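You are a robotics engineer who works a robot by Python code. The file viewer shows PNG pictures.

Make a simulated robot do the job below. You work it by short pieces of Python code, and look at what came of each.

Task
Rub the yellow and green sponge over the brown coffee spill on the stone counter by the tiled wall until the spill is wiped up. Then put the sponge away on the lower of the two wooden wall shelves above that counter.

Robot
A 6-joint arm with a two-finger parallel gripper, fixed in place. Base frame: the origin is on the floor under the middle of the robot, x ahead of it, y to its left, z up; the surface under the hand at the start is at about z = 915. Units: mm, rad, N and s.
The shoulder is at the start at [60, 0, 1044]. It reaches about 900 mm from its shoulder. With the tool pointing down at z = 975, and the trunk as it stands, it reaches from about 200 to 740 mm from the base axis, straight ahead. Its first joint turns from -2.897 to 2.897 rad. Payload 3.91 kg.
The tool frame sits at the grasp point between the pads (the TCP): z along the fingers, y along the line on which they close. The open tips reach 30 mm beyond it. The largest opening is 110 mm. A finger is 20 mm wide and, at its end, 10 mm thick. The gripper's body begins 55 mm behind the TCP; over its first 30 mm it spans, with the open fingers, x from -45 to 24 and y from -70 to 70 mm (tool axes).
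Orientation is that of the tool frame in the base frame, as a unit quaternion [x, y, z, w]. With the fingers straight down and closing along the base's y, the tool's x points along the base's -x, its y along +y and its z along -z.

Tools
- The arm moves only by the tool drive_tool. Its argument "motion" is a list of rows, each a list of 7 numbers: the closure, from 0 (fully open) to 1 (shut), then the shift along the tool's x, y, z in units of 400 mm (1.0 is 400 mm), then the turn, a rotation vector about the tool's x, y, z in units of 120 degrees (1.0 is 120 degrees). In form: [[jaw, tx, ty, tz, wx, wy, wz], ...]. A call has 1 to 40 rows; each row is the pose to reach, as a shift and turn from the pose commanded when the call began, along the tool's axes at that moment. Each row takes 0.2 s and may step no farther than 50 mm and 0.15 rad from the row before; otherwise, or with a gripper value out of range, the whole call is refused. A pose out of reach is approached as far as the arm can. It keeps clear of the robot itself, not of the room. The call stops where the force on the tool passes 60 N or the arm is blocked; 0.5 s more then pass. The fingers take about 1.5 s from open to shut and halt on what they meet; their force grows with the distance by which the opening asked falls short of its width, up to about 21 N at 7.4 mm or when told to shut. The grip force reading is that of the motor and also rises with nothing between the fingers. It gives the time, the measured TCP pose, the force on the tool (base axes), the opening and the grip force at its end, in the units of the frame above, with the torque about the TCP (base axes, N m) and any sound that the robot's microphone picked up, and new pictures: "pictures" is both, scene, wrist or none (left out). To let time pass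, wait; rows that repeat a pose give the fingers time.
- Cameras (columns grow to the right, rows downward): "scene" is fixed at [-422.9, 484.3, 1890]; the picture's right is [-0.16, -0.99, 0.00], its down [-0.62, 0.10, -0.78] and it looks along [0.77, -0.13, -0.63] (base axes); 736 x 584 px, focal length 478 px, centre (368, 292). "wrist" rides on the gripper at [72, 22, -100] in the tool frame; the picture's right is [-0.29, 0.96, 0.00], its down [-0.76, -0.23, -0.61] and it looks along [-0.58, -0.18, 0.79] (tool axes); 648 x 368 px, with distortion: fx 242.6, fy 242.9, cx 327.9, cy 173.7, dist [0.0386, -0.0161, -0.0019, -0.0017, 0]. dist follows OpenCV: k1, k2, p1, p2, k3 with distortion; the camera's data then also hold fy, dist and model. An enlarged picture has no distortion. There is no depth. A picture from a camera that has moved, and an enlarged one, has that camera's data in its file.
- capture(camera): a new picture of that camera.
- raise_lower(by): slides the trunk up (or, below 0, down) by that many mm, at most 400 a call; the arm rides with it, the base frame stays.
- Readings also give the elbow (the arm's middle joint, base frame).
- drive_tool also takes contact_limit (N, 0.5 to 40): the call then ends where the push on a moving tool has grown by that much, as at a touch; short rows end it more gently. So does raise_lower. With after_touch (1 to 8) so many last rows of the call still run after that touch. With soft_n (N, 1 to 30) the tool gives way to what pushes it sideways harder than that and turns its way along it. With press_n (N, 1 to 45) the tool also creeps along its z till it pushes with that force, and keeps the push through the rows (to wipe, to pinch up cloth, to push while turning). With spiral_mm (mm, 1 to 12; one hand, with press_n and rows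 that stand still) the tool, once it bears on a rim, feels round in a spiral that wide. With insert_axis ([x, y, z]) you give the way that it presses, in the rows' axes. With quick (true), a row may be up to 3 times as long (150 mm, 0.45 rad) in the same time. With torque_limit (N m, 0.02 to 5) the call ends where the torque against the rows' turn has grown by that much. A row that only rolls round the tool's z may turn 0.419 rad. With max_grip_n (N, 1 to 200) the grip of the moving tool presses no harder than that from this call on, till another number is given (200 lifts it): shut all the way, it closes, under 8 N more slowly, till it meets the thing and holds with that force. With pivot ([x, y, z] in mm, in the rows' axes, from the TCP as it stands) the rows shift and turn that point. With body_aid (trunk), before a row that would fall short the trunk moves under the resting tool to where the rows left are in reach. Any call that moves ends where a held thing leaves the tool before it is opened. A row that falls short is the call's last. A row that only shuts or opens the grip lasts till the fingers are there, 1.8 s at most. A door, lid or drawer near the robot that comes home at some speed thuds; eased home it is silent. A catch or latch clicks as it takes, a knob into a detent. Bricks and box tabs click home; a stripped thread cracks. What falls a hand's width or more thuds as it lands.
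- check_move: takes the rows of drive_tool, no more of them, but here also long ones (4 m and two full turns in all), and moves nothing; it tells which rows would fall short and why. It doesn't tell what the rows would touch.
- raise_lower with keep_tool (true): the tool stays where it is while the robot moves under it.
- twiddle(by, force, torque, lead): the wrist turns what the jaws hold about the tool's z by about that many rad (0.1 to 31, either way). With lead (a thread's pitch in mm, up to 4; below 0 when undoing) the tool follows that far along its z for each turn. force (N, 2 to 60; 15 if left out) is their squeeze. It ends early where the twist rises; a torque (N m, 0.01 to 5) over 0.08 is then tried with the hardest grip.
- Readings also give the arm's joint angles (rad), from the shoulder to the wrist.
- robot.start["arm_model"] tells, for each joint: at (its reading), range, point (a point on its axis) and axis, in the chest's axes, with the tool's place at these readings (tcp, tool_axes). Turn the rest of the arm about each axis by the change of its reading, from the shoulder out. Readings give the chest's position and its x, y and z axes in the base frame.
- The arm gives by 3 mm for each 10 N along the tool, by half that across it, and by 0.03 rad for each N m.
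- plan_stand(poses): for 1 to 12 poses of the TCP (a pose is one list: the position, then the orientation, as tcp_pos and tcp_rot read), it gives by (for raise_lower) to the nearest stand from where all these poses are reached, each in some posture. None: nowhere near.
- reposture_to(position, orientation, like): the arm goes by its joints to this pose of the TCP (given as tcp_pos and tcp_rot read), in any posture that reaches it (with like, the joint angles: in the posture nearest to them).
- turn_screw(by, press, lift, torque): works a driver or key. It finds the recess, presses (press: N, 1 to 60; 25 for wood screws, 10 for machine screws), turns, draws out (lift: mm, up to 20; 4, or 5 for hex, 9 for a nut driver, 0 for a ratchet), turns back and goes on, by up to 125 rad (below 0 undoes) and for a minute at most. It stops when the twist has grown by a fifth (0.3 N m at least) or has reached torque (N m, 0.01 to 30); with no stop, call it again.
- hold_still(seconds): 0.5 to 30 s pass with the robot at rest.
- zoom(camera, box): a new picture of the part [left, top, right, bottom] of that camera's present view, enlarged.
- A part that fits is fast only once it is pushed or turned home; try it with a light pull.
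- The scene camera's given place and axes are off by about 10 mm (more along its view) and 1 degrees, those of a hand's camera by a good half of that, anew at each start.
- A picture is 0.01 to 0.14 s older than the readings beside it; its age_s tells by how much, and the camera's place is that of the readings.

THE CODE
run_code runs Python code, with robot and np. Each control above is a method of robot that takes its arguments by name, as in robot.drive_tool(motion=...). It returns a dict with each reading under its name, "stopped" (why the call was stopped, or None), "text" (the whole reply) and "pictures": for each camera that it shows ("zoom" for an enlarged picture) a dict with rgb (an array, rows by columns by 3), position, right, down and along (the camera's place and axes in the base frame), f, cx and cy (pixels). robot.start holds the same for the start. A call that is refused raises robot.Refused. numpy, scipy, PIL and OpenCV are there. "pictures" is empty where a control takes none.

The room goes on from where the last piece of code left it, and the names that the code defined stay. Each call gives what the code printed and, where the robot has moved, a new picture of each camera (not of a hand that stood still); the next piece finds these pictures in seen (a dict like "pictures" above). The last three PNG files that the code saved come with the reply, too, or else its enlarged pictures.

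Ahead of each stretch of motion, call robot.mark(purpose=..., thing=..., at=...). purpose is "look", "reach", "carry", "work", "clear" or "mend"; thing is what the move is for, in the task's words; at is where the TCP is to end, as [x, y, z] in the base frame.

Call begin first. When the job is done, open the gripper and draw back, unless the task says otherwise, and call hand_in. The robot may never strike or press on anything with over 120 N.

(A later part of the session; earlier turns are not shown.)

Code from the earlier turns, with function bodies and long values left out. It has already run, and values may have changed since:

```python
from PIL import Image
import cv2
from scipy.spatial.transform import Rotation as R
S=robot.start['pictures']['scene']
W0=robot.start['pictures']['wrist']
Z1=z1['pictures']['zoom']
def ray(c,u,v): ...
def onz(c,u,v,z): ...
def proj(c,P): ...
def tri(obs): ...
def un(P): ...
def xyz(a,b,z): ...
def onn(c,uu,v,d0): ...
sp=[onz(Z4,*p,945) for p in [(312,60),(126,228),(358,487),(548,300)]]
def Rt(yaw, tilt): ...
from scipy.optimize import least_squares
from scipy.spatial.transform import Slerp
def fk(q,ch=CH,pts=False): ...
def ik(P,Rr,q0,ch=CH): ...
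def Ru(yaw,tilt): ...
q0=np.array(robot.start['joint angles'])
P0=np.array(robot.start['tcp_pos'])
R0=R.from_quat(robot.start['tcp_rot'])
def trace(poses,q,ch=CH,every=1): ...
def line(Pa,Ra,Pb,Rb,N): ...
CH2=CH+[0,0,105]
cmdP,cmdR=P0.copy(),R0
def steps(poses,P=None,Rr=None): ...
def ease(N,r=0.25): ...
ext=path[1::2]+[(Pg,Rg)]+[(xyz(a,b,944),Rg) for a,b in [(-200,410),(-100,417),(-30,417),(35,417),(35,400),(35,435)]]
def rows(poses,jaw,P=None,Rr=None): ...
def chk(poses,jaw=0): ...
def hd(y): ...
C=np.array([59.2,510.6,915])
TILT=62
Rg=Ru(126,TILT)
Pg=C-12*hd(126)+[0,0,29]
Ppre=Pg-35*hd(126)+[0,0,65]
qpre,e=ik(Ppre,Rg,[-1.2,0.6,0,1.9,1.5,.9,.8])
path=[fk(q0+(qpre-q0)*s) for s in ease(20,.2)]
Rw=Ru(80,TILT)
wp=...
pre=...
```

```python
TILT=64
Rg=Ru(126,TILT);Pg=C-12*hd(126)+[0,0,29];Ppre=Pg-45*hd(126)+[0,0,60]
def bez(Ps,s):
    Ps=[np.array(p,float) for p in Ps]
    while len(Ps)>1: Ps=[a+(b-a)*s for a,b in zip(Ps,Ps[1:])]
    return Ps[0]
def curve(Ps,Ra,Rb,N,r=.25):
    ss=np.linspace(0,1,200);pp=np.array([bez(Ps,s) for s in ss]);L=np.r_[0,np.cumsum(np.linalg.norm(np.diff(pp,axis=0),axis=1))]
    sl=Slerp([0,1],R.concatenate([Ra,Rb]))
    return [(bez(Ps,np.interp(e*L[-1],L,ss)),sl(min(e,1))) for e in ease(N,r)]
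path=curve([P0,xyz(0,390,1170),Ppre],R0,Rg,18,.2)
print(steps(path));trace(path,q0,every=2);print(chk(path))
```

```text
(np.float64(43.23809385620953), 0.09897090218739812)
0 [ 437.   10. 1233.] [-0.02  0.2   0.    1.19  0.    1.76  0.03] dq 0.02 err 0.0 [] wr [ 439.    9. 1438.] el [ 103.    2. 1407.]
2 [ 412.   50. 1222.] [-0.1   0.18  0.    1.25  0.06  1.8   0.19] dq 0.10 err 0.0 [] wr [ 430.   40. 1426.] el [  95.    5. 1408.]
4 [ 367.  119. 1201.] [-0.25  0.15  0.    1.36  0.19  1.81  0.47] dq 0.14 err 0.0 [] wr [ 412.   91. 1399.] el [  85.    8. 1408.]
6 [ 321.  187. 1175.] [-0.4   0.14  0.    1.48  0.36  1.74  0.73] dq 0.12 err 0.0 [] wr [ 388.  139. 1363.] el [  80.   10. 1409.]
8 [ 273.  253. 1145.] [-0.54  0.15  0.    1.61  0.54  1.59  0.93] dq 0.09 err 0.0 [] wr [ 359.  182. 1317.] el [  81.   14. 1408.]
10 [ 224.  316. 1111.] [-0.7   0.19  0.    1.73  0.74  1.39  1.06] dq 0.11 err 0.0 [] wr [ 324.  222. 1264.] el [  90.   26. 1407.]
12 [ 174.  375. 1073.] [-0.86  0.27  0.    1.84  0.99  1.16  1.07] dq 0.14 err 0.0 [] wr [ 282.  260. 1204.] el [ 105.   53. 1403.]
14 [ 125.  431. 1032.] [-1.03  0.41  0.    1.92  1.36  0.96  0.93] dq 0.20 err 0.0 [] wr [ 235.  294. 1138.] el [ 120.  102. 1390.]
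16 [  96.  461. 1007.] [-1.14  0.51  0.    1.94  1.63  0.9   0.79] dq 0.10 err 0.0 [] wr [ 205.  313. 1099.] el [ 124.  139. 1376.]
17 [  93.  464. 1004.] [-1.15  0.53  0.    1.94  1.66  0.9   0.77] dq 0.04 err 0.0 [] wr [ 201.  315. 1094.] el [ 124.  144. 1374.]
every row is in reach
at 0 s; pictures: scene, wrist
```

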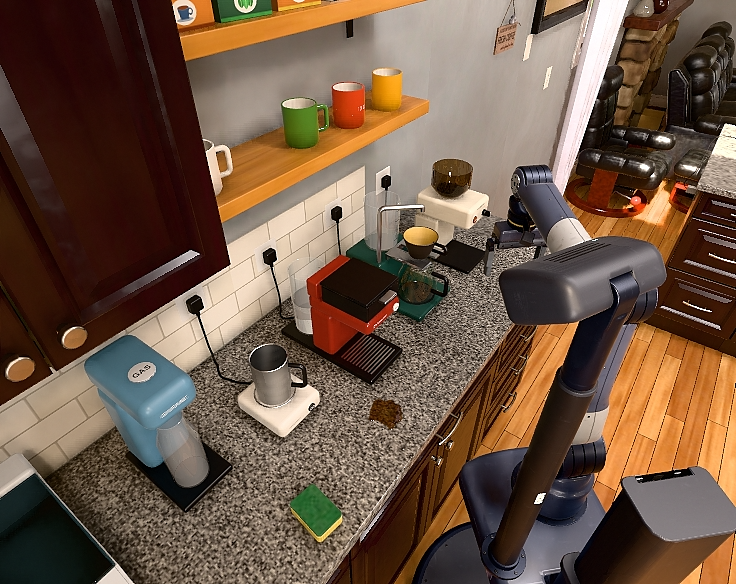

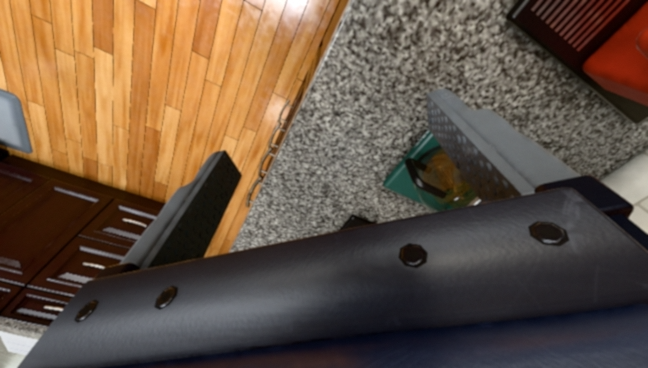

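```python
zs0=robot.zoom(camera='scene',box=[325,363,447,460])['pictures']['zoom']
def go(poses,jaw,**kw):
    global cmdP,cmdR,last
    r=robot.drive_tool(motion=rows(poses,jaw),**kw);last=r
    if r['stopped'] or 'press_n' in kw: cmdP,cmdR=np.array(r['tcp_pos']),R.from_quat(r['tcp_rot'])
    else: cmdP,cmdR=poses[-1]
    print(r['text']);return r
robot.mark(purpose='reach',thing='yellow and green sponge',at=[float(x) for x in Pg])
r=go(path,0)
print(Ppre,(R.from_quat(r['tcp_rot'])*Rg.inv()).as_rotvec()*100)
```

```text
time: 4.7
tcp_pos: [93.9, 464.4, 1002.9]
tcp_rot: [0.386, 0.755, 0.242, -0.471]
contact_force: [0.4, 1.0, -0.3]
wrist_torque: [-0.02, 0.0, 0.0]
finger_gap: 110.1
gripper_force: 0.1
joint angles: [-1.147, 0.524, 0.0, 1.939, 1.667, 0.899, 0.764]
elbow: [125.1, 142.8, 1371.8]
joints allow a turn about the tool's z of: [2.094, -3.665]
trunk travel left (down, up): [-484.0, 106.0]
chest position: [0.3, 0.7, 1042.9]
chest axes: [[1.0, 0.0, 0.0], [0.0, 1.0, -0.0012], [0.0, 0.0012, 1.0]]
[  92.7   464.49 1004.  ] [ 0.06 -0.18 -0.39]
at 5 s; pictures: scene, wrist, 091_zoom.png
```

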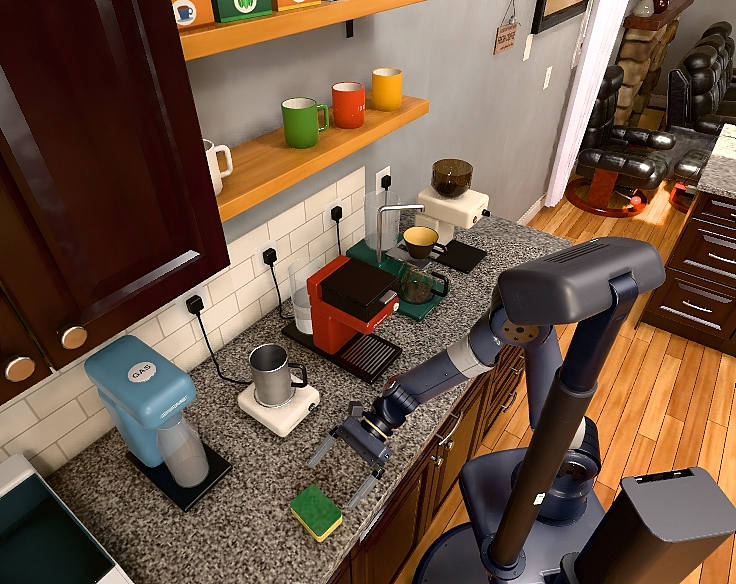

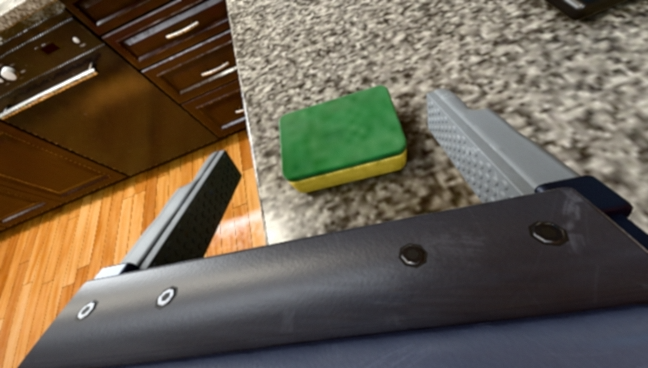

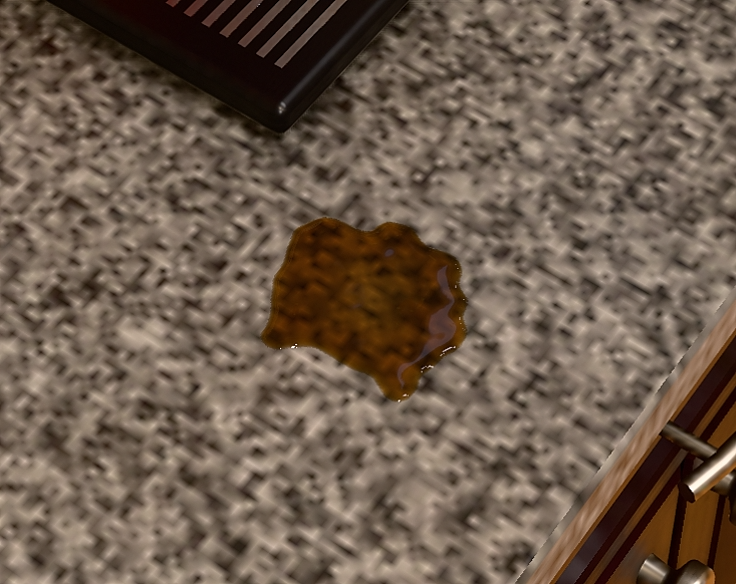

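```python
W1=seen['wrist'];S1=seen['scene']
zw=robot.zoom(camera='wrist',box=[200,60,470,213])['pictures']['zoom']
zs=robot.zoom(camera='scene',box=[270,410,420,550])['pictures']['zoom']
Pm=np.array(r['tcp_pos']);Rm=R.from_quat(r['tcp_rot'])
for y in (-55,55):
    for x in (-10,10):
        T=Pm+Rm.apply([x,y,30]);print(y,x,proj(zw,T),proj(zs,T))
print([proj(zw,p) for p in sp]);print(zw['rgb'].shape,zw['f'])
```

```text
-55 -10 [127.44 277.15] [373.44 402.19]
-55 10 [ 91.04 218.12] [358.38 396.2 ]
55 -10 [535.67 173.33] [221.48 249.16]
55 10 [530.03  96.42] [204.83 240.99]
[array([492.34, 240.14]), array([438.8 ,  85.56]), array([195.26, 154.81]), array([205.77, 308.81])]
(372, 648, 3) 588.0
at 5 s; pictures: 094_zoom.png, 095_zoom.png
```

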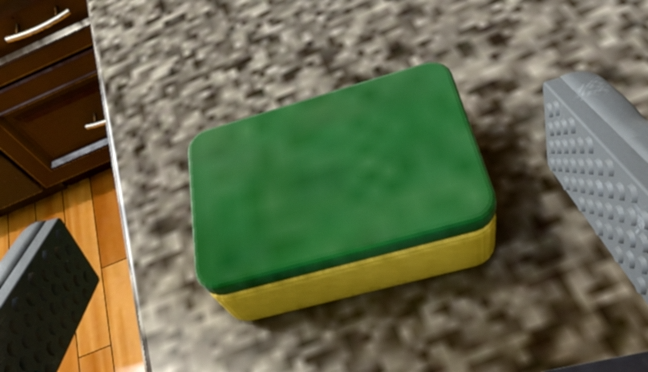

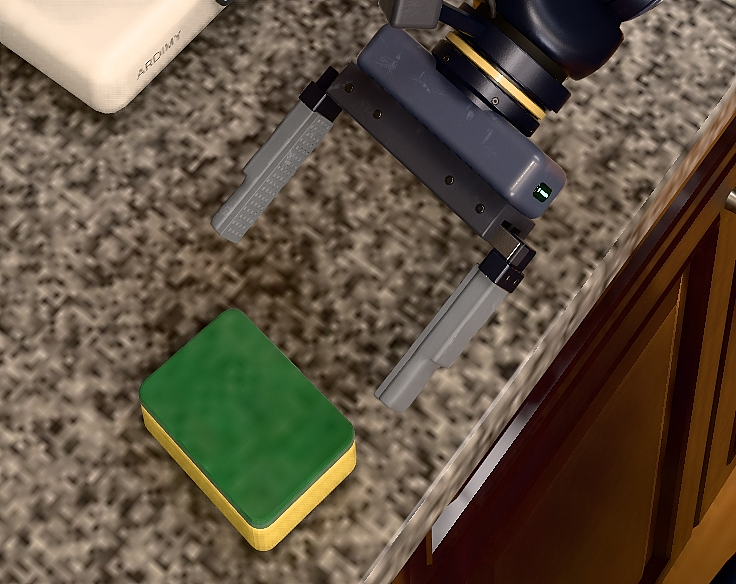

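```python
def spmask(c,seed):
    hsv=cv2.cvtColor(np.ascontiguousarray(c['rgb']).astype(np.uint8),cv2.COLOR_RGB2HSV)
    m=(((hsv[...,0]>38)&(hsv[...,0]<90)&(hsv[...,1]>55))|((hsv[...,0]>19)&(hsv[...,0]<=38)&(hsv[...,1]>140)&(hsv[...,2]>85))).astype(np.uint8)
    m=cv2.morphologyEx(m,cv2.MORPH_CLOSE,np.ones((5,5),np.uint8));m=cv2.morphologyEx(m,cv2.MORPH_OPEN,cv2.getStructuringElement(cv2.MORPH_ELLIPSE,(15,15)))
    cs=cv2.findContours(m,cv2.RETR_EXTERNAL,cv2.CHAIN_APPROX_NONE)[0]
    return [k for k in cs if cv2.pointPolygonTest(k,seed,False)>0][0][:,0].astype(float)
cw=spmask(zw,(340,180));cs_=spmask(zs,(250,420))
ims=[]
for c,k in ((zw,cw),(zs,cs_)):
    im=np.ascontiguousarray(c['rgb']).astype(np.uint8).copy();cv2.polylines(im,[k.astype(np.int32)],True,(255,0,255),1);ims.append(im)
Image.fromarray(np.vstack([ims[0],ims[1][280:,:648]])).save('m.png')
A=np.linspace(0,2*np.pi,24,endpoint=False);D=np.c_[np.cos(A),np.sin(A)]
def corr(c,e):
    B=np.array([c['right'],c['down'],c['along']]).T; Bn=B@R.from_rotvec(e[3:6]/1000).as_matrix()
    d=dict(c);d.update(position=c['position']+B@e[:3],right=Bn[:,0],down=Bn[:,1],along=Bn[:,2]);return d
def projN(c,P):
    X=(np.array(P)-c['position'])@np.array([c['right'],c['down'],c['along']]).T
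    return np.c_[c['cx']+c['f']*X[:,0]/X[:,2],c['cy']+c['f']*X[:,1]/X[:,2]]
def box(x,y,yaw,L,Wd,Hh,z0,rr):
    a=np.linspace(0,2*np.pi,32,endpoint=False)+.01
    p=np.c_[np.sign(np.cos(a))*(L/2-rr)+rr*np.cos(a),np.sign(np.sin(a))*(Wd/2-rr)+rr*np.sin(a),0*a]
    p=R.from_euler('z',yaw,degrees=True).apply(p)+[x,y,z0];return np.r_[p,p+[0,0,Hh]]
Pm1,Rm1=Pm,Rm
common=[((W0,384,184),(S,419,320)),((W0,508,17),(S,403,350)),((W1,581,20),(S,185,511))]
def res(x):
    es,ew,s=x[:6],x[6:12],x[12:20];tz,ty,tx,xs,zs_,a,b=x[20:27]
    o=[es/[7,7,14,12,12,12],ew/[4,4,9,7,7,7],[(s[6]-915)/2,(tz-30)/1.5,(ty-55)/.7,(tx-10)/.7,(xs-20)/8,(zs_+62)/8]]
    a_,b_=corr(zs,es),corr(zw,ew);Bx=box(*s)
    o.append(((projN(a_,Bx)@D.T).max(0)-(cs_@D.T).max(0))/2);o.append(((projN(b_,Bx)@D.T).max(0)-(cw@D.T).max(0))/3)
    T=Pm1+Rm1.apply([[-tx,-ty,tz],[tx,-ty,tz],[-tx,ty,tz],[tx,ty,tz]])
    o.append((projN(b_,T)-[(98,280),(60,220),(549,165),(544,84)]).ravel()/3)
    o.append((projN(a_,T[1:])-[(375,394),(238,243),(221,235)]).ravel()/2)
    Sc=Pm1+Rm1.apply([[xs,-a,zs_],[xs,-b,zs_],[xs,b,zs_],[xs,a,zs_]])
    o.append((projN(a_,Sc)-[(480,209),(449,181),(377,114),(349,88)]).ravel()/1.5)
    w=corr(W1,ew);o.append((np.array([proj(w,p) for p in Sc])-[(87,311),(166,297),(412,255),(548,233)]).ravel()/2)
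    for (c1,u1,v1),(c2,u2,v2) in common:
        o1,d1=ray(corr(c1,ew),u1,v1);o2,d2=ray(corr(c2,es),u2,v2);nn=np.cross(d1,d2);o.append([(o2-o1)@nn/np.linalg.norm(nn)/6])
    return np.concatenate(o)
x0=np.r_[np.zeros(12),58,518,36,92,64,30,915,7,30,55,10,20,-62,45,25]
sol=least_squares(res,x0,loss='soft_l1');X=sol.x;sd=np.sqrt(np.diag(np.linalg.inv(sol.jac.T@sol.jac)))
print(X[:6],X[6:12],X[12:20],X[20:],sep='\n');print(sd);print(sol.fun)
es,ew=X[:6],X[6:12]
for (c1,u1,v1),(c2,u2,v2) in common: print(tri([(corr(c1,ew),u1,v1),(corr(c2,es),u2,v2)]))
```

```text
[  0.85   3.79  -6.13   4.6  -12.6  -10.74]
[ 3.25 -0.44 12.55  4.89 -3.59 -1.32]
[ 57.63 518.19  36.83  94.03  64.15  28.45 917.37   7.96]
[ 30.16  55.71   9.49  23.15 -62.96  46.15  25.33]
[ 5.86  6.8  11.6   6.63  5.68  4.83  0.58  1.24  1.97  7.06  4.38  3.51  0.98  1.27  0.49  1.44  1.34  1.79  1.73  1.58  1.43  0.69  0.36  1.    1.77  0.71
  0.45]
[ 0.12  0.54 -0.44  0.38 -1.05 -0.89  0.81 -0.11  1.39  0.7  -0.51 -0.19  1.19  0.11  1.02 -0.72  0.39 -0.12 -0.36 -0.48 -0.14  0.04 -0.08  0.17  0.49  0.33
 -0.13 -0.13 -0.05 -0.36  0.03 -0.37 -0.27 -0.13 -0.33 -0.18  0.06 -0.03 -0.1   0.08  0.18 -0.06  0.05  0.21  0.24  0.1   0.09 -0.07  0.15  0.12  0.11 -0.15
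 -0.07 -0.06  0.32  0.09 -0.03 -0.   -0.25  0.1   0.12  0.04  0.12  0.33  0.27 -0.02  0.27  0.15 -0.29 -0.11 -0.18  0.18 -0.18  0.04 -0.51 -0.54 -0.53 -0.04
  0.17 -0.12  0.16  0.01  0.21 -0.28  0.1   0.16 -0.2   0.05 -0.16 -0.11  0.14  0.11  0.17 -0.06 -0.16 -0.02  6.08 -0.39  9.19]
(array([1041.62,   53.38,  536.  ]), [np.float64(18.243773622079647), np.float64(18.243773622079893)])
(array([480.22, 248.72, 929.77]), [np.float64(1.1675109718993408), np.float64(1.1675109718993897)])
(array([199.7 , 831.37, 805.36]), [np.float64(27.58191520807259), np.float64(27.581915208072658)])
at 5 s; pictures: m.png
```

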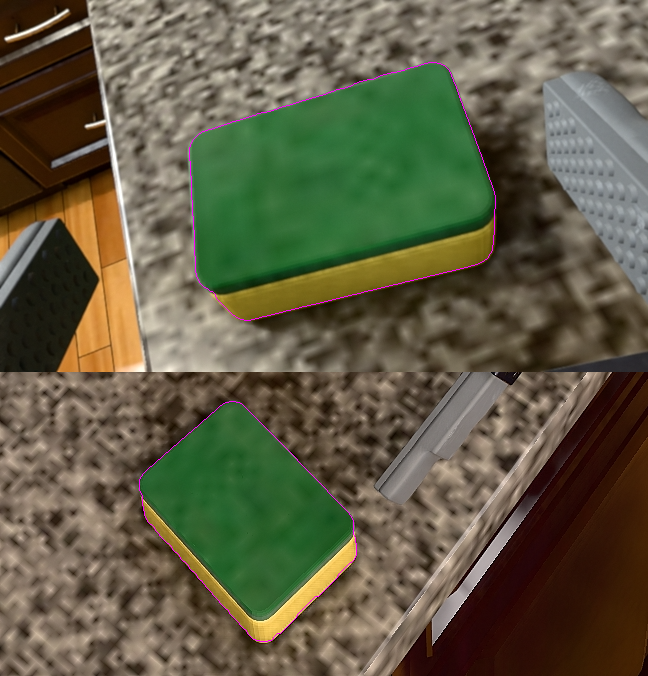

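```python
for (c1,u1,v1),(c2,u2,v2) in common: print(onz(corr(c1,ew),u1,v1,920),onz(corr(c2,es),u2,v2,920),onz(c1,u1,v1,920),onz(c2,u2,v2,920))
a=cv2.resize(np.ascontiguousarray(W0['rgb'][0:260,320:648]),None,fx=3,fy=3,interpolation=cv2.INTER_CUBIC);Image.fromarray(a).save('a.png')
a=cv2.resize(np.ascontiguousarray(W1['rgb'][0:120,448:648]),None,fx=4,fy=4,interpolation=cv2.INTER_CUBIC);Image.fromarray(a).save('b.png')
zz=robot.zoom(camera='scene',box=[340,230,500,390])['pictures']['zoom'];Image.fromarray(zz['rgb']).save('c.png')
common_all=common;common=[]
sol=least_squares(res,x0,loss='soft_l1');X=sol.x
print(X[:6],X[6:12],X[12:20],X[20:],sep='\n')
```

```text
[728.08  44.3  920.  ] [606.8 173.4 920. ] [733.35  45.09 920.  ] [598.14 159.07 920.  ]
[481.85 253.24 920.  ] [490.81 246.85 920.  ] [479.02 259.61 920.  ] [484.63 233.82 920.  ]
[193.6  692.06 920.  ] [105.59 786.02 920.  ] [200.59 701.8  920.  ] [111.71 777.02 920.  ]
[ -2.58  -0.86   0.29  -1.9   -9.74 -11.37]
[ 2.8  -1.03 12.95  0.52 -0.31 -0.82]
[ 57.86 518.06  36.81  93.85  64.02  28.23 917.12   8.03]
[ 30.09  55.47   9.49  23.65 -62.67  45.74  25.09]
at 5 s; pictures: a.png, b.png, c.png
```

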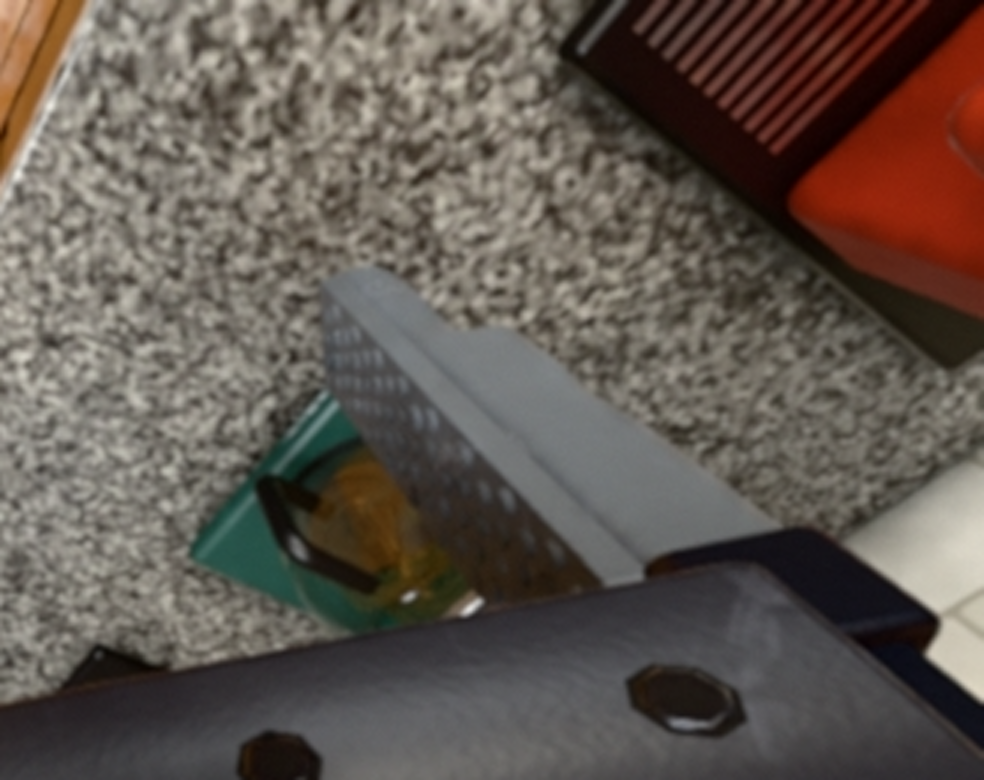

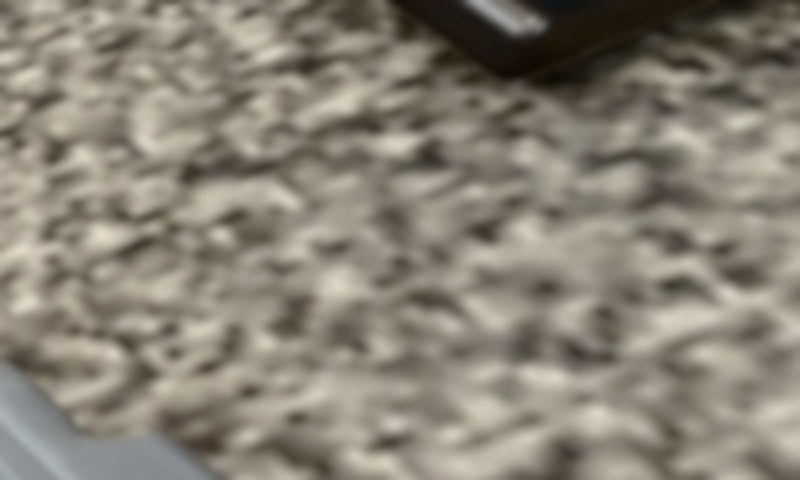

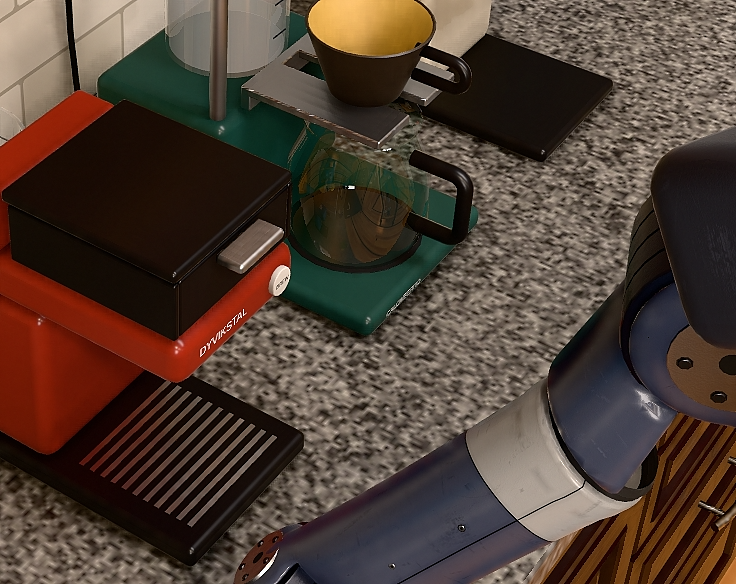

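```python
common=[((W0,384,184),(zz,479,208)),((W0,506.5,17),(zz,304,436)),((W1,577,20),(S,232,469)),((W0,353.3,215.5),(zz,542,157))]
sol=least_squares(res,x0,loss='soft_l1');X=sol.x;es,ew=X[:6],X[6:12]
print(X[:6],X[6:12],X[12:20],X[20:],sol.fun[-4:],sep='\n')
for (c1,u1,v1),(c2,u2,v2) in common: print(tri([(corr(c1,ew),u1,v1),(corr(c2,es),u2,v2)]))
assert np.linalg.norm(X[12:14]-[57.8,518.1])<2
C=np.array([X[12],X[13],916.5]);Rg=Ru(126.8,TILT);Pg=C-10*hd(126.8)+[0,0,28.5]
path=curve([Ppre,Pg-12*hd(126.8)+[0,0,30],Pg],cmdR,Rg,7,.35)
r=go(path,0)
zs2=robot.zoom(camera='scene',box=[270,440,400,560])['pictures']['zoom']
```

```text
[ -3.06  -1.05   0.61  -2.2   -9.12 -11.09]
[ 2.81 -1.01 12.98  0.53 -0.33 -0.6 ]
[ 57.89 518.03  36.79  93.83  64.01  28.21 917.15   8.04]
[ 30.05  55.45   9.49  23.63 -62.67  45.73  25.08]
[-0.42 -0.3   0.35  0.39]
(array([715.96,  44.85, 938.49]), [np.float64(1.2738409051599273), np.float64(1.2738409051601125)])
(array([481.91, 249.43, 925.62]), [np.float64(0.8875322874723984), np.float64(0.8875322874724588)])
(array([191.52, 696.79, 915.06]), [np.float64(1.0581717022400992), np.float64(1.0581717022400783)])
(array([799.49, -39.73, 925.42]), [np.float64(1.1614127967314223), np.float64(1.161412796731405)])
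time: 6.4
tcp_pos: [65.6, 509.5, 944.7]
tcp_rot: [0.379, 0.759, 0.236, -0.474]
contact_force: [-0.1, -0.6, 0.1]
wrist_torque: [0.04, 0.02, 0.03]
finger_gap: 110.1
gripper_force: 0.1
joint angles: [-1.262, 0.737, 0.0, 1.833, 1.84, 0.862, 0.618]
elbow: [128.6, 213.6, 1330.4]
joints allow a turn about the tool's z of: [2.269, -3.491]
trunk travel left (down, up): [-484.0, 106.0]
chest position: [0.3, 1.0, 1042.9]
chest axes: [[1.0, 0.0, 0.0], [0.0, 1.0, -0.0015], [0.0, 0.0015, 1.0]]
at 6 s; pictures: scene, wrist, 098_zoom.png
```

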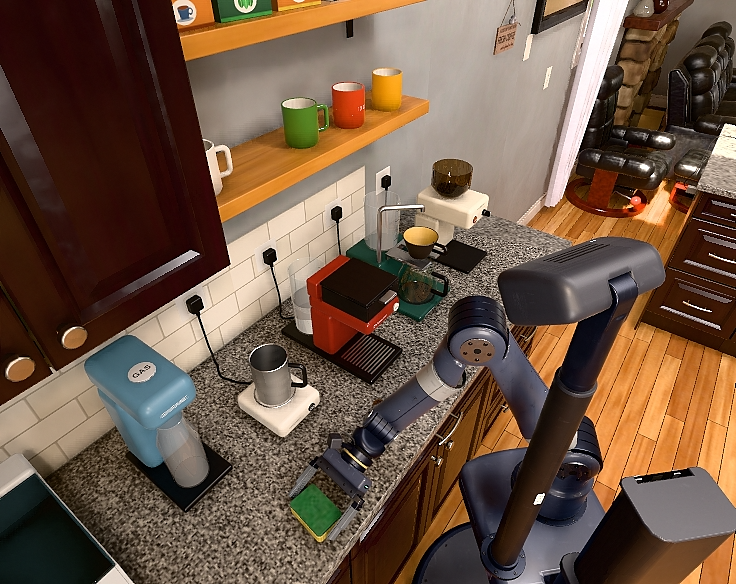

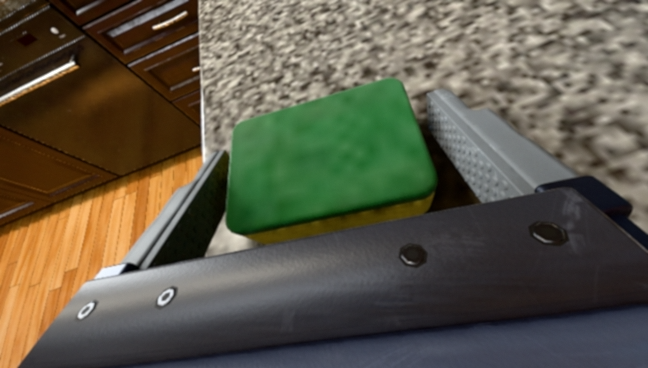

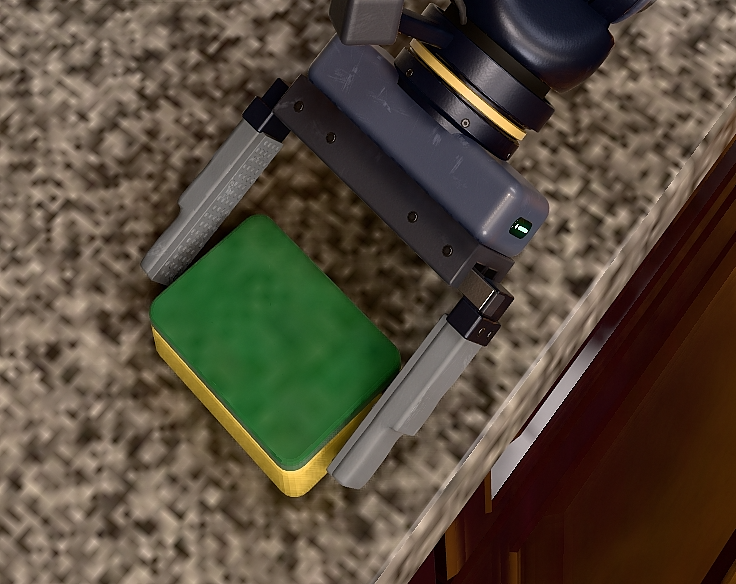

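```python
r=go([(Pg,Rg)],1)
Pgm,Rgm=np.array(r['tcp_pos']),R.from_quat(r['tcp_rot'])
Sc=corr(S,es)
E=np.array([onz(Sc,*p,916) for p in [(326,583),(400,473),(470,378),(510,325)]]+[onz(corr(Z1,es),*p,916) for p in [(322,583),(530,310),(730,35)]])
c=E.mean(0);u=np.linalg.svd(E-c)[2][0];u*=np.sign(u[0]);n=np.array([-u[1],u[0],0]);print(c@n, np.degrees(np.arctan2(n[1],n[0])))
zc=corr(zs0,es)
spill=np.array([un(onz(zc,*p,916)) for p in [(262,340),(273,285),(295,230),(325,217),(395,222),(455,258),(466,330),(455,352),(402,402),(375,380),(320,350),(275,349)]])
print(spill);print('tray',un(onz(zc,282,133,916)),'frother',un(onz(Sc,320,404,916)),un(onz(Sc,283,438,916)))
zs3=robot.zoom(camera='scene',box=[270,440,400,560])['pictures']['zoom']
```

```text
time: 9.4
tcp_pos: [65.5, 511.2, 946.8]
tcp_rot: [0.379, 0.757, 0.238, -0.475]
contact_force: [0.1, -0.1, 10.1]
mean force: [-0.07, -0.26, 4.74]
wrist_torque: [0.07, 0.04, 0.0]
finger_gap: 37.7
gripper_force: 18.4
joint angles: [-1.26, 0.731, 0.0, 1.831, 1.834, 0.864, 0.627]
elbow: [126.2, 210.8, 1333.4]
joints allow a turn about the tool's z of: [2.269, -3.491]
trunk travel left (down, up): [-484.0, 106.0]
chest position: [0.2, 0.5, 1043.0]
chest axes: [[1.0, 0.0, 0.0], [0.0, 1.0, -0.001], [0.0, 0.001, 1.0]]
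320.1144490582257 45.32488353153172
[[-70.48 461.28 916.  ]
 [-46.02 473.46 916.  ]
 [-17.95 482.37 916.  ]
 [ -5.02 476.11 916.  ]
 [ 10.18 450.9  916.  ]
 [  9.5  420.48 916.  ]
 [-17.85 397.4  916.  ]
 [-29.36 395.23 916.  ]
 [-61.47 399.35 916.  ]
 [-59.3  413.75 916.  ]
 [-60.6  439.62 916.  ]
 [-70.89 454.52 916.  ]]
tray [ 20.93 516.99 916.  ] frother [-104.6   586.28  916.  ] [-230.48  592.54  916.  ]
at 9 s; pictures: scene, wrist, 101_zoom.png
```

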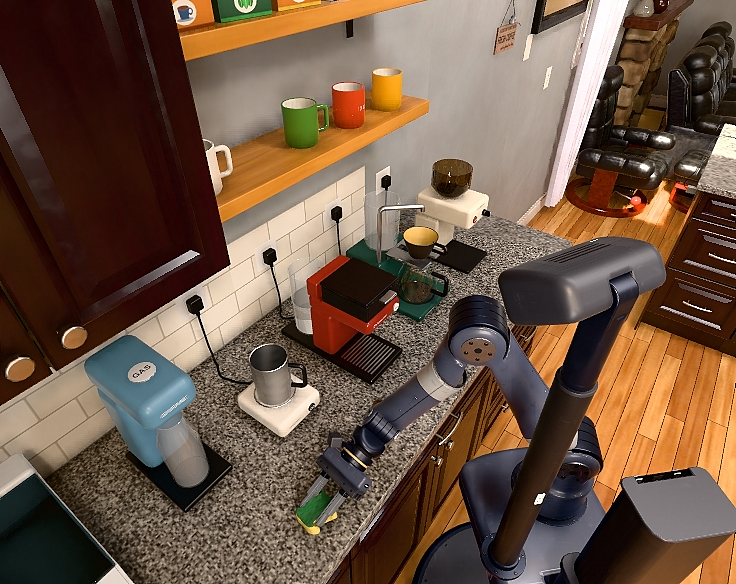

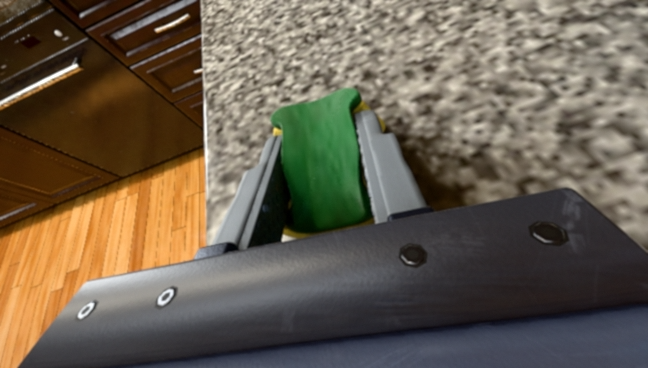

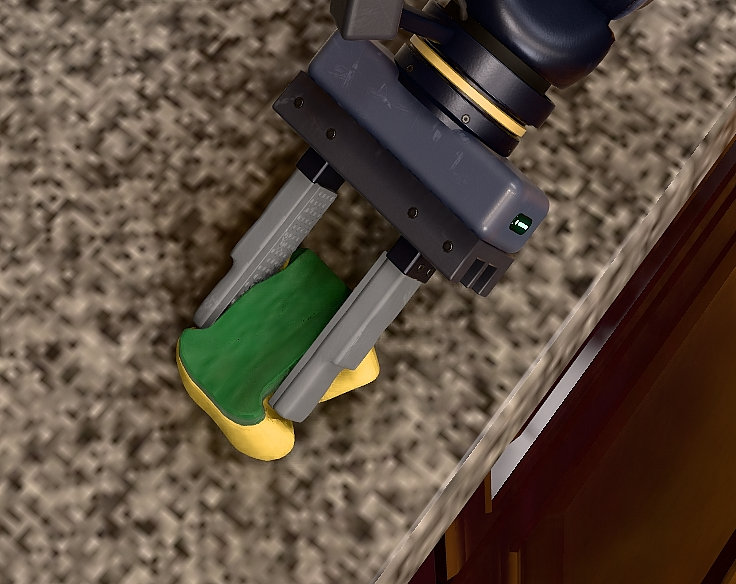

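```python
robot.mark(purpose='mend',thing='yellow and green sponge',at=[float(x) for x in Pg])
r=go([(Pg,Rg)],0.40)
zs3=robot.zoom(camera='scene',box=[270,440,400,560])['pictures']['zoom']
```

```text
time: 10.4
tcp_pos: [65.2, 511.3, 947.3]
tcp_rot: [0.379, 0.758, 0.238, -0.475]
contact_force: [0.4, 0.8, 2.7]
mean force: [-0.17, -0.12, 5.15]
wrist_torque: [-0.01, 0.0, 0.0]
finger_gap: 68.9
gripper_force: 6.5
joint angles: [-1.26, 0.73, 0.0, 1.833, 1.836, 0.866, 0.625]
elbow: [124.0, 210.6, 1334.3]
joints allow a turn about the tool's z of: [2.269, -3.491]
trunk travel left (down, up): [-484.0, 106.0]
chest position: [0.3, 0.9, 1042.8]
chest axes: [[1.0, 0.0, 0.0], [0.0, 1.0, -0.0014], [0.0, 0.0014, 1.0]]
at 10 s; pictures: scene, wrist, 104_zoom.png
```

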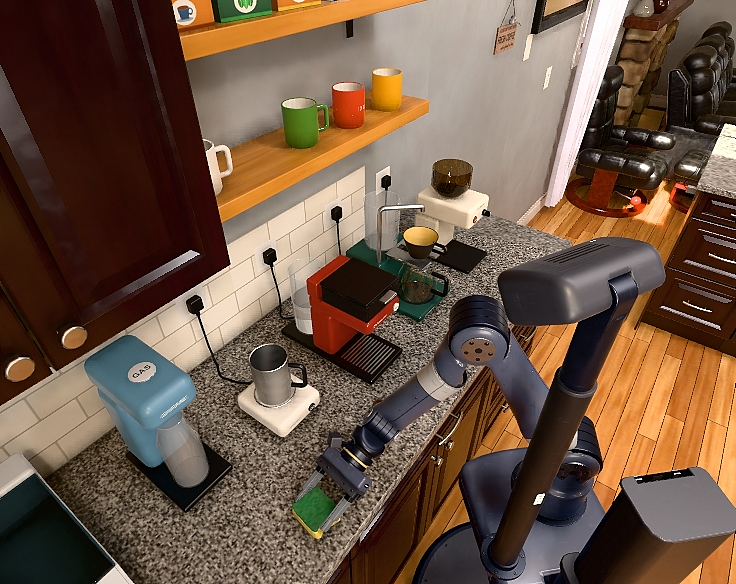

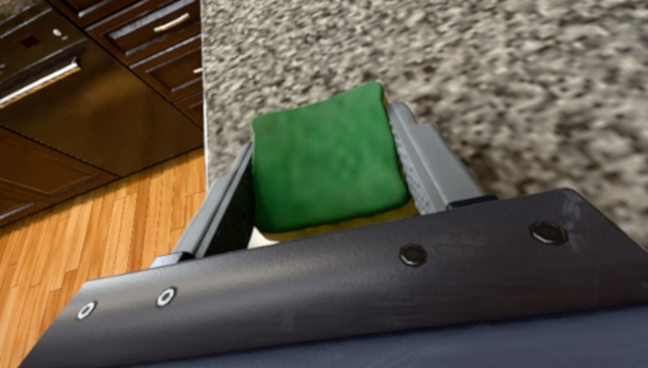

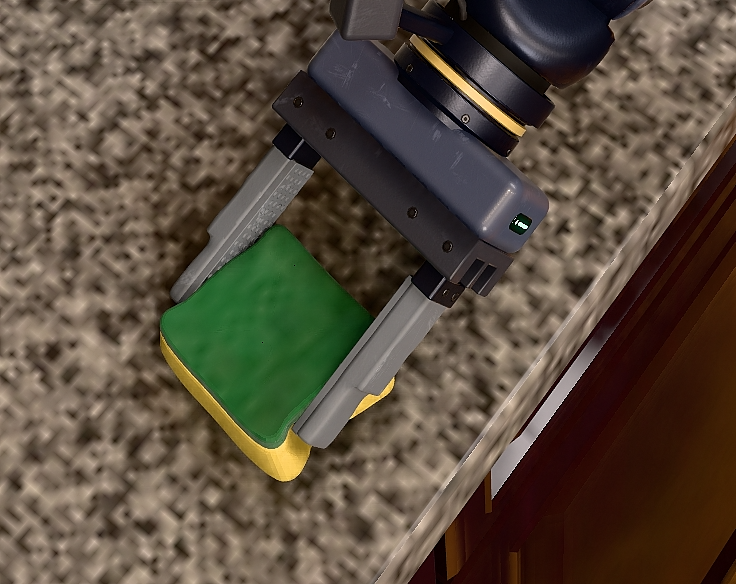

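```python
YW=80;Rw=Ru(YW,TILT)
def tcpw(a,b,z): return xyz(a,b,z)-10*hd(YW)
Pw0=tcpw(-90,440,956)
path=curve([Pg,Pg+[0,0,45],Pw0+[0,0,35]-30*u,Pw0],Rg,Rw,12,.3)
print(steps(path));trace(path,np.array(r['joint angles']),every=4)
t=chk(path,.4);print(t);assert t.startswith('every')
robot.mark(purpose='carry',thing='yellow and green sponge',at=[float(x) for x in Pw0])
r=go(path,0.40);print(Pw0)
zs3=robot.zoom(camera='scene',box=[310,360,450,480])['pictures']['zoom']
```

```text
(np.float64(29.30862734098634), 0.09672798433421233)
0 [ 64. 510. 949.] [-1.27  0.72  0.    1.84  1.85  0.85  0.62] dq 0.02 err 0.0 [] wr [ 173.  361. 1039.] el [ 125.  210. 1337.]
4 [129. 460. 979.] [-1.15  0.54  0.    2.05  2.06  0.77  0.54] dq 0.07 err 0.0 [] wr [ 188.  285. 1069.] el [ 127.  149. 1371.]
8 [219. 388. 972.] [-0.94  0.48  0.    2.24  2.37  0.79  0.32] dq 0.08 err 0.0 [] wr [ 209.  204. 1062.] el [ 144.  115. 1381.]
11 [244. 366. 956.] [-0.88  0.53  0.    2.28  2.5   0.84  0.22] dq 0.02 err 0.0 [] wr [ 212.  185. 1046.] el [ 161.  123. 1374.]
every row is in reach
time: 13.3
tcp_pos: [245.3, 365.4, 956.5]
tcp_rot: [0.65, 0.545, 0.406, -0.341]
contact_force: [-0.3, -0.3, 0.5]
wrist_torque: [0.01, 0.04, -0.01]
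finger_gap: 67.6
gripper_force: 6.0
joint angles: [-0.878, 0.525, 0.0, 2.283, 2.498, 0.836, 0.22]
elbow: [157.5, 118.0, 1373.3]
joints allow a turn about the tool's z of: [2.793, -3.142]
trunk travel left (down, up): [-484.0, 106.0]
chest position: [0.4, 0.5, 1042.9]
chest axes: [[1.0, 0.0, -0.0001], [0.0, 1.0, -0.001], [0.0001, 0.001, 1.0]]
[243.62 366.32 956.  ]
at 13 s; pictures: scene, wrist, 108_zoom.png
```

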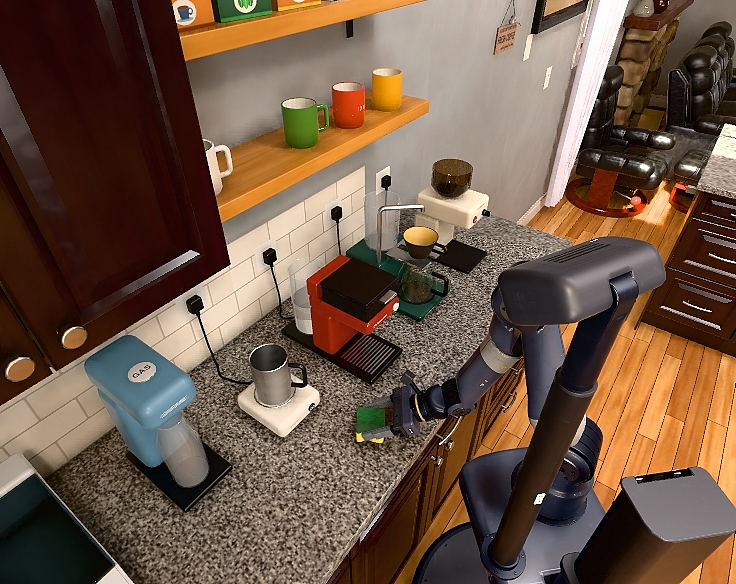

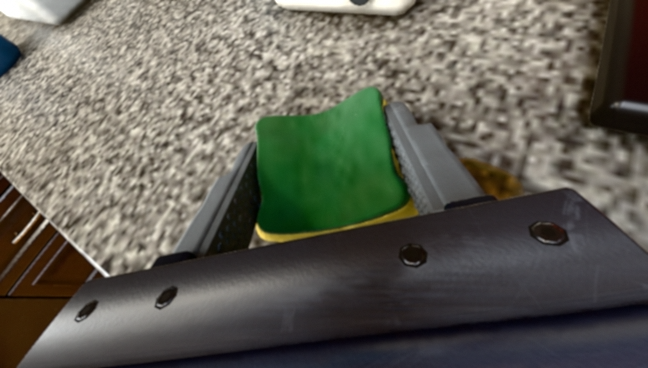

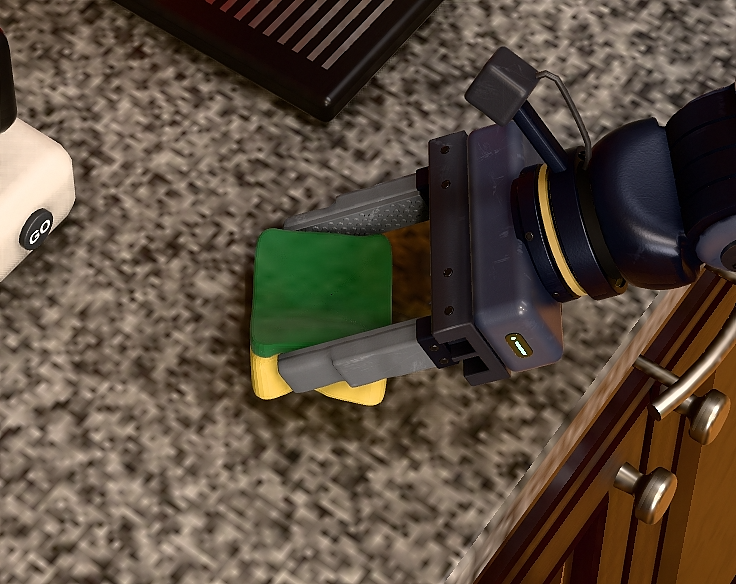

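```python
Pw1=tcpw(-88,440,943.5)
robot.mark(purpose='work',thing='brown coffee spill',at=[float(x) for x in Pw1])
r=go(line(Pw0,Rw,Pw1,Rw,3),0.40,contact_limit=8)
zs3=robot.zoom(camera='scene',box=[310,360,450,480])['pictures']['zoom']
```

```text
time: 14.2
tcp_pos: [243.9, 363.2, 945.1]
tcp_rot: [0.649, 0.545, 0.407, -0.341]
contact_force: [-0.6, -0.2, 4.5]
wrist_torque: [0.04, 0.0, 0.0]
finger_gap: 68.7
gripper_force: 7.2
joint angles: [-0.871, 0.576, 0.0, 2.283, 2.515, 0.883, 0.182]
elbow: [171.0, 130.5, 1364.9]
joints allow a turn about the tool's z of: [2.793, -3.142]
trunk travel left (down, up): [-484.0, 106.0]
chest position: [0.4, 0.5, 1042.9]
chest axes: [[1.0, 0.0, -0.0001], [0.0, 1.0, -0.001], [0.0001, 0.001, 1.0]]
at 14 s; pictures: scene, wrist, 111_zoom.png
```

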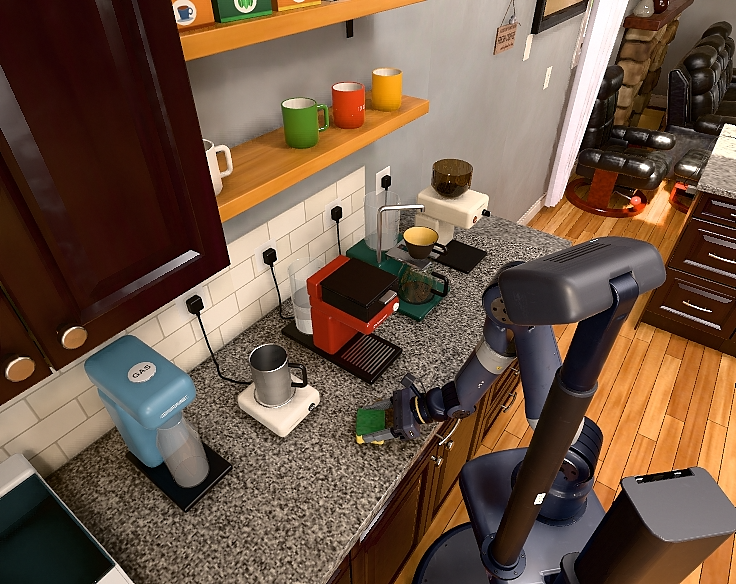

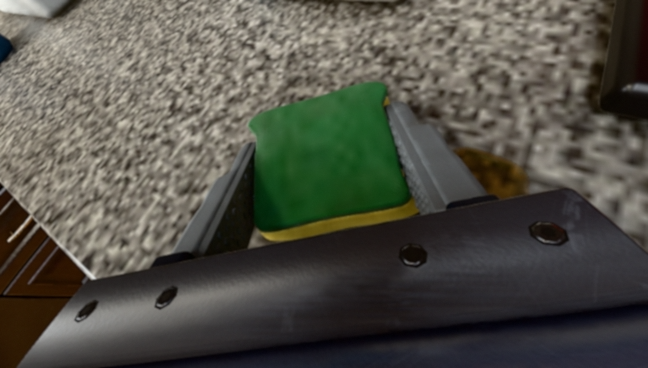

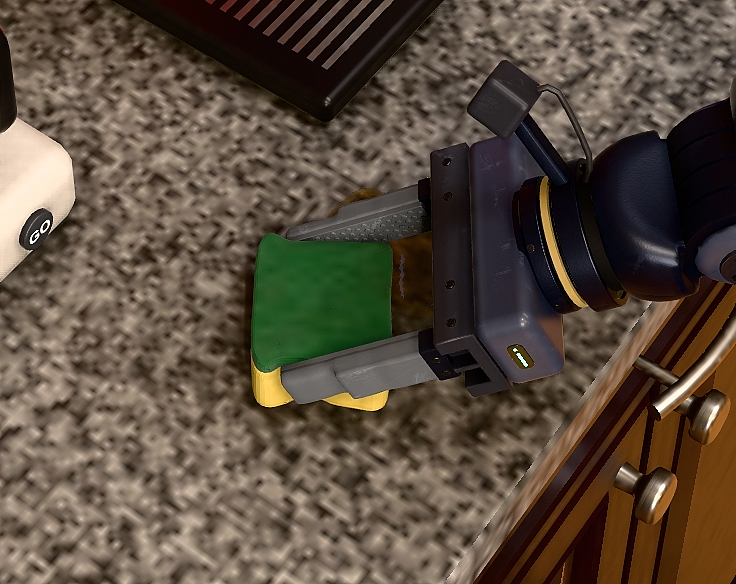

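```python
from scipy.interpolate import PchipInterpolator
def strokes(pts,per,z):
    pts=np.array(pts,float);k=len(pts)-1;fn_=PchipInterpolator(np.arange(k+1),pts[:,1]);out=[]
    for i in range(k):
        for j in range(1,per+1):
            s=j/per;a=pts[i,0]+(pts[i+1,0]-pts[i,0])*(1-np.cos(np.pi*s))/2
            out.append((tcpw(a,float(fn_(i+s)),z),Rw))
    return out
path=strokes([(-88,440),(18,450),(-78,460),(22,434),(-80,414),(50,412)],8,942.5)
t=chk(path,.4);print(t,steps(path));assert t.startswith('every')
robot.mark(purpose='work',thing='brown coffee spill',at=[float(x) for x in path[-1][0]])
r=go(path,0.40)
zs4=robot.zoom(camera='scene',box=[325,363,447,460])['pictures']['zoom']
```

```text
every row is in reach (np.float64(24.876102626262114), 9.614813431917818e-17)
time: 22.5
tcp_pos: [323.5, 248.0, 942.8]
tcp_rot: [0.649, 0.545, 0.407, -0.342]
contact_force: [-0.8, 0.7, 3.2]
wrist_torque: [0.04, 0.03, 0.02]
finger_gap: 68.5
gripper_force: 7.5
joint angles: [-0.276, 0.588, 0.0, 2.274, 1.874, 1.018, 0.297]
elbow: [229.9, 49.9, 1361.4]
joints allow a turn about the tool's z of: [2.618, -3.316]
trunk travel left (down, up): [-484.0, 106.0]
chest position: [1.0, 0.7, 1044.8]
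chest axes: [[1.0, 0.0, -0.0003], [0.0, 1.0, -0.0007], [0.0003, 0.0007, 1.0]]
at 23 s; pictures: scene, wrist, 115_zoom.png
```

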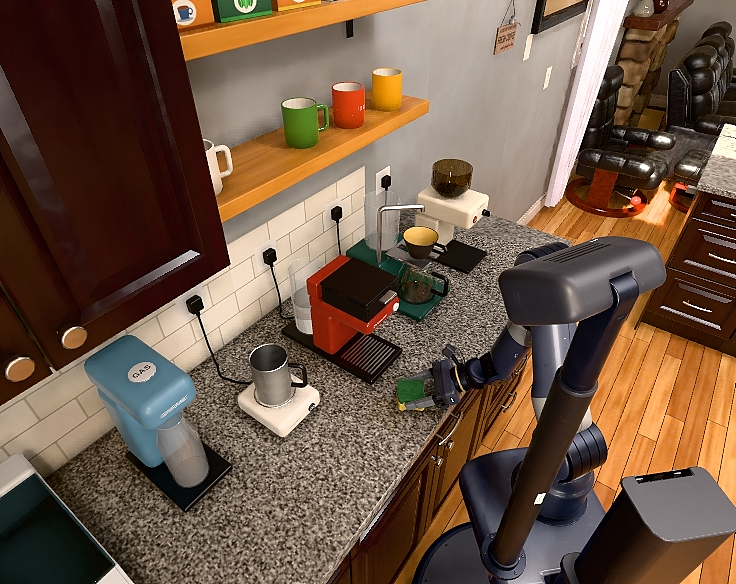

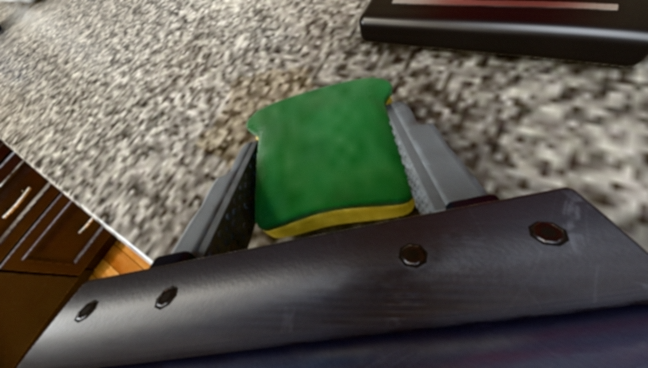

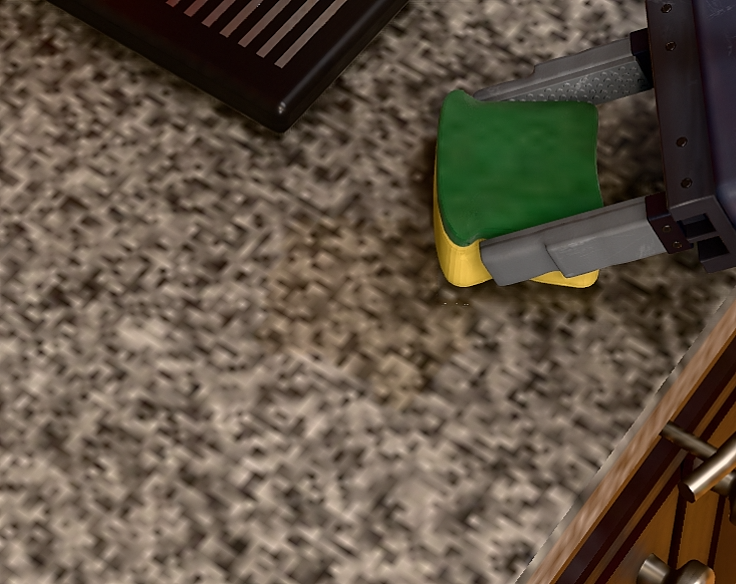

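```python
def film(c,name):
    a=cv2.GaussianBlur(c['rgb'].astype(np.float32),(0,0),5);m=(a[...,0]-a[...,2])/(a[...,0]+a[...,2]+1)
    base=np.median(m[420:560,50:400]);v=np.clip((m-base+.03)/.18,0,1)
    im=cv2.applyColorMap((v*255).astype(np.uint8),cv2.COLORMAP_TURBO)[...,::-1].copy()
    k=projN(corr(c,es),[xyz(*p) for p in spill]);cv2.polylines(im,[k.astype(np.int32)],True,(255,255,255),1);Image.fromarray(im).save(name)
film(zs4,'f1.png')
path=strokes([(50,412),(-88,402),(20,425),(-88,465),(10,452),(-85,436)],8,941.5)
t=chk(path,.4);print(t,steps(path));assert t.startswith('every')
robot.mark(purpose='work',thing='brown coffee spill',at=[float(x) for x in tcpw(55,412,941.5)])
r=go(path,0.40)
path=strokes([(-85,436),(18,418),(-85,406),(55,412)],8,941.5)
r=go(path,0.40)
zs5=robot.zoom(camera='scene',box=[325,363,447,460])['pictures']['zoom'];film(zs5,'f2.png');Image.fromarray(zs5['rgb']).save('z.png')
```

```text
every row is in reach (np.float64(26.435517526682766), 0.0)
time: 30.9
tcp_pos: [245.8, 360.5, 941.1]
tcp_rot: [0.649, 0.545, 0.408, -0.34]
contact_force: [1.7, -0.9, 4.5]
wrist_torque: [0.0, -0.08, -0.04]
finger_gap: 68.7
gripper_force: 7.6
joint angles: [-0.857, 0.585, 0.0, 2.293, 2.513, 0.899, 0.168]
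elbow: [173.6, 132.7, 1365.3]
joints allow a turn about the tool's z of: [2.793, -3.142]
trunk travel left (down, up): [-484.0, 106.0]
chest position: [0.9, 0.9, 1044.8]
chest axes: [[1.0, 0.0, -0.0002], [0.0, 1.0, -0.0008], [0.0002, 0.0008, 1.0]]
time: 36.0
tcp_pos: [327.7, 243.0, 941.5]
tcp_rot: [0.649, 0.546, 0.406, -0.342]
contact_force: [-2.5, 0.6, 4.6]
wrist_torque: [0.05, 0.07, 0.03]
finger_gap: 68.7
gripper_force: 7.3
joint angles: [-0.255, 0.592, 0.0, 2.265, 1.85, 1.021, 0.305]
elbow: [229.1, 45.6, 1363.8]
joints allow a turn about the tool's z of: [2.618, -3.316]
trunk travel left (down, up): [-484.0, 106.0]
chest position: [0.9, 0.7, 1044.8]
chest axes: [[1.0, 0.0, -0.0002], [0.0, 1.0, -0.0007], [0.0002, 0.0007, 1.0]]
at 36 s; pictures: scene, wrist, f1.png, f2.png, z.png
```

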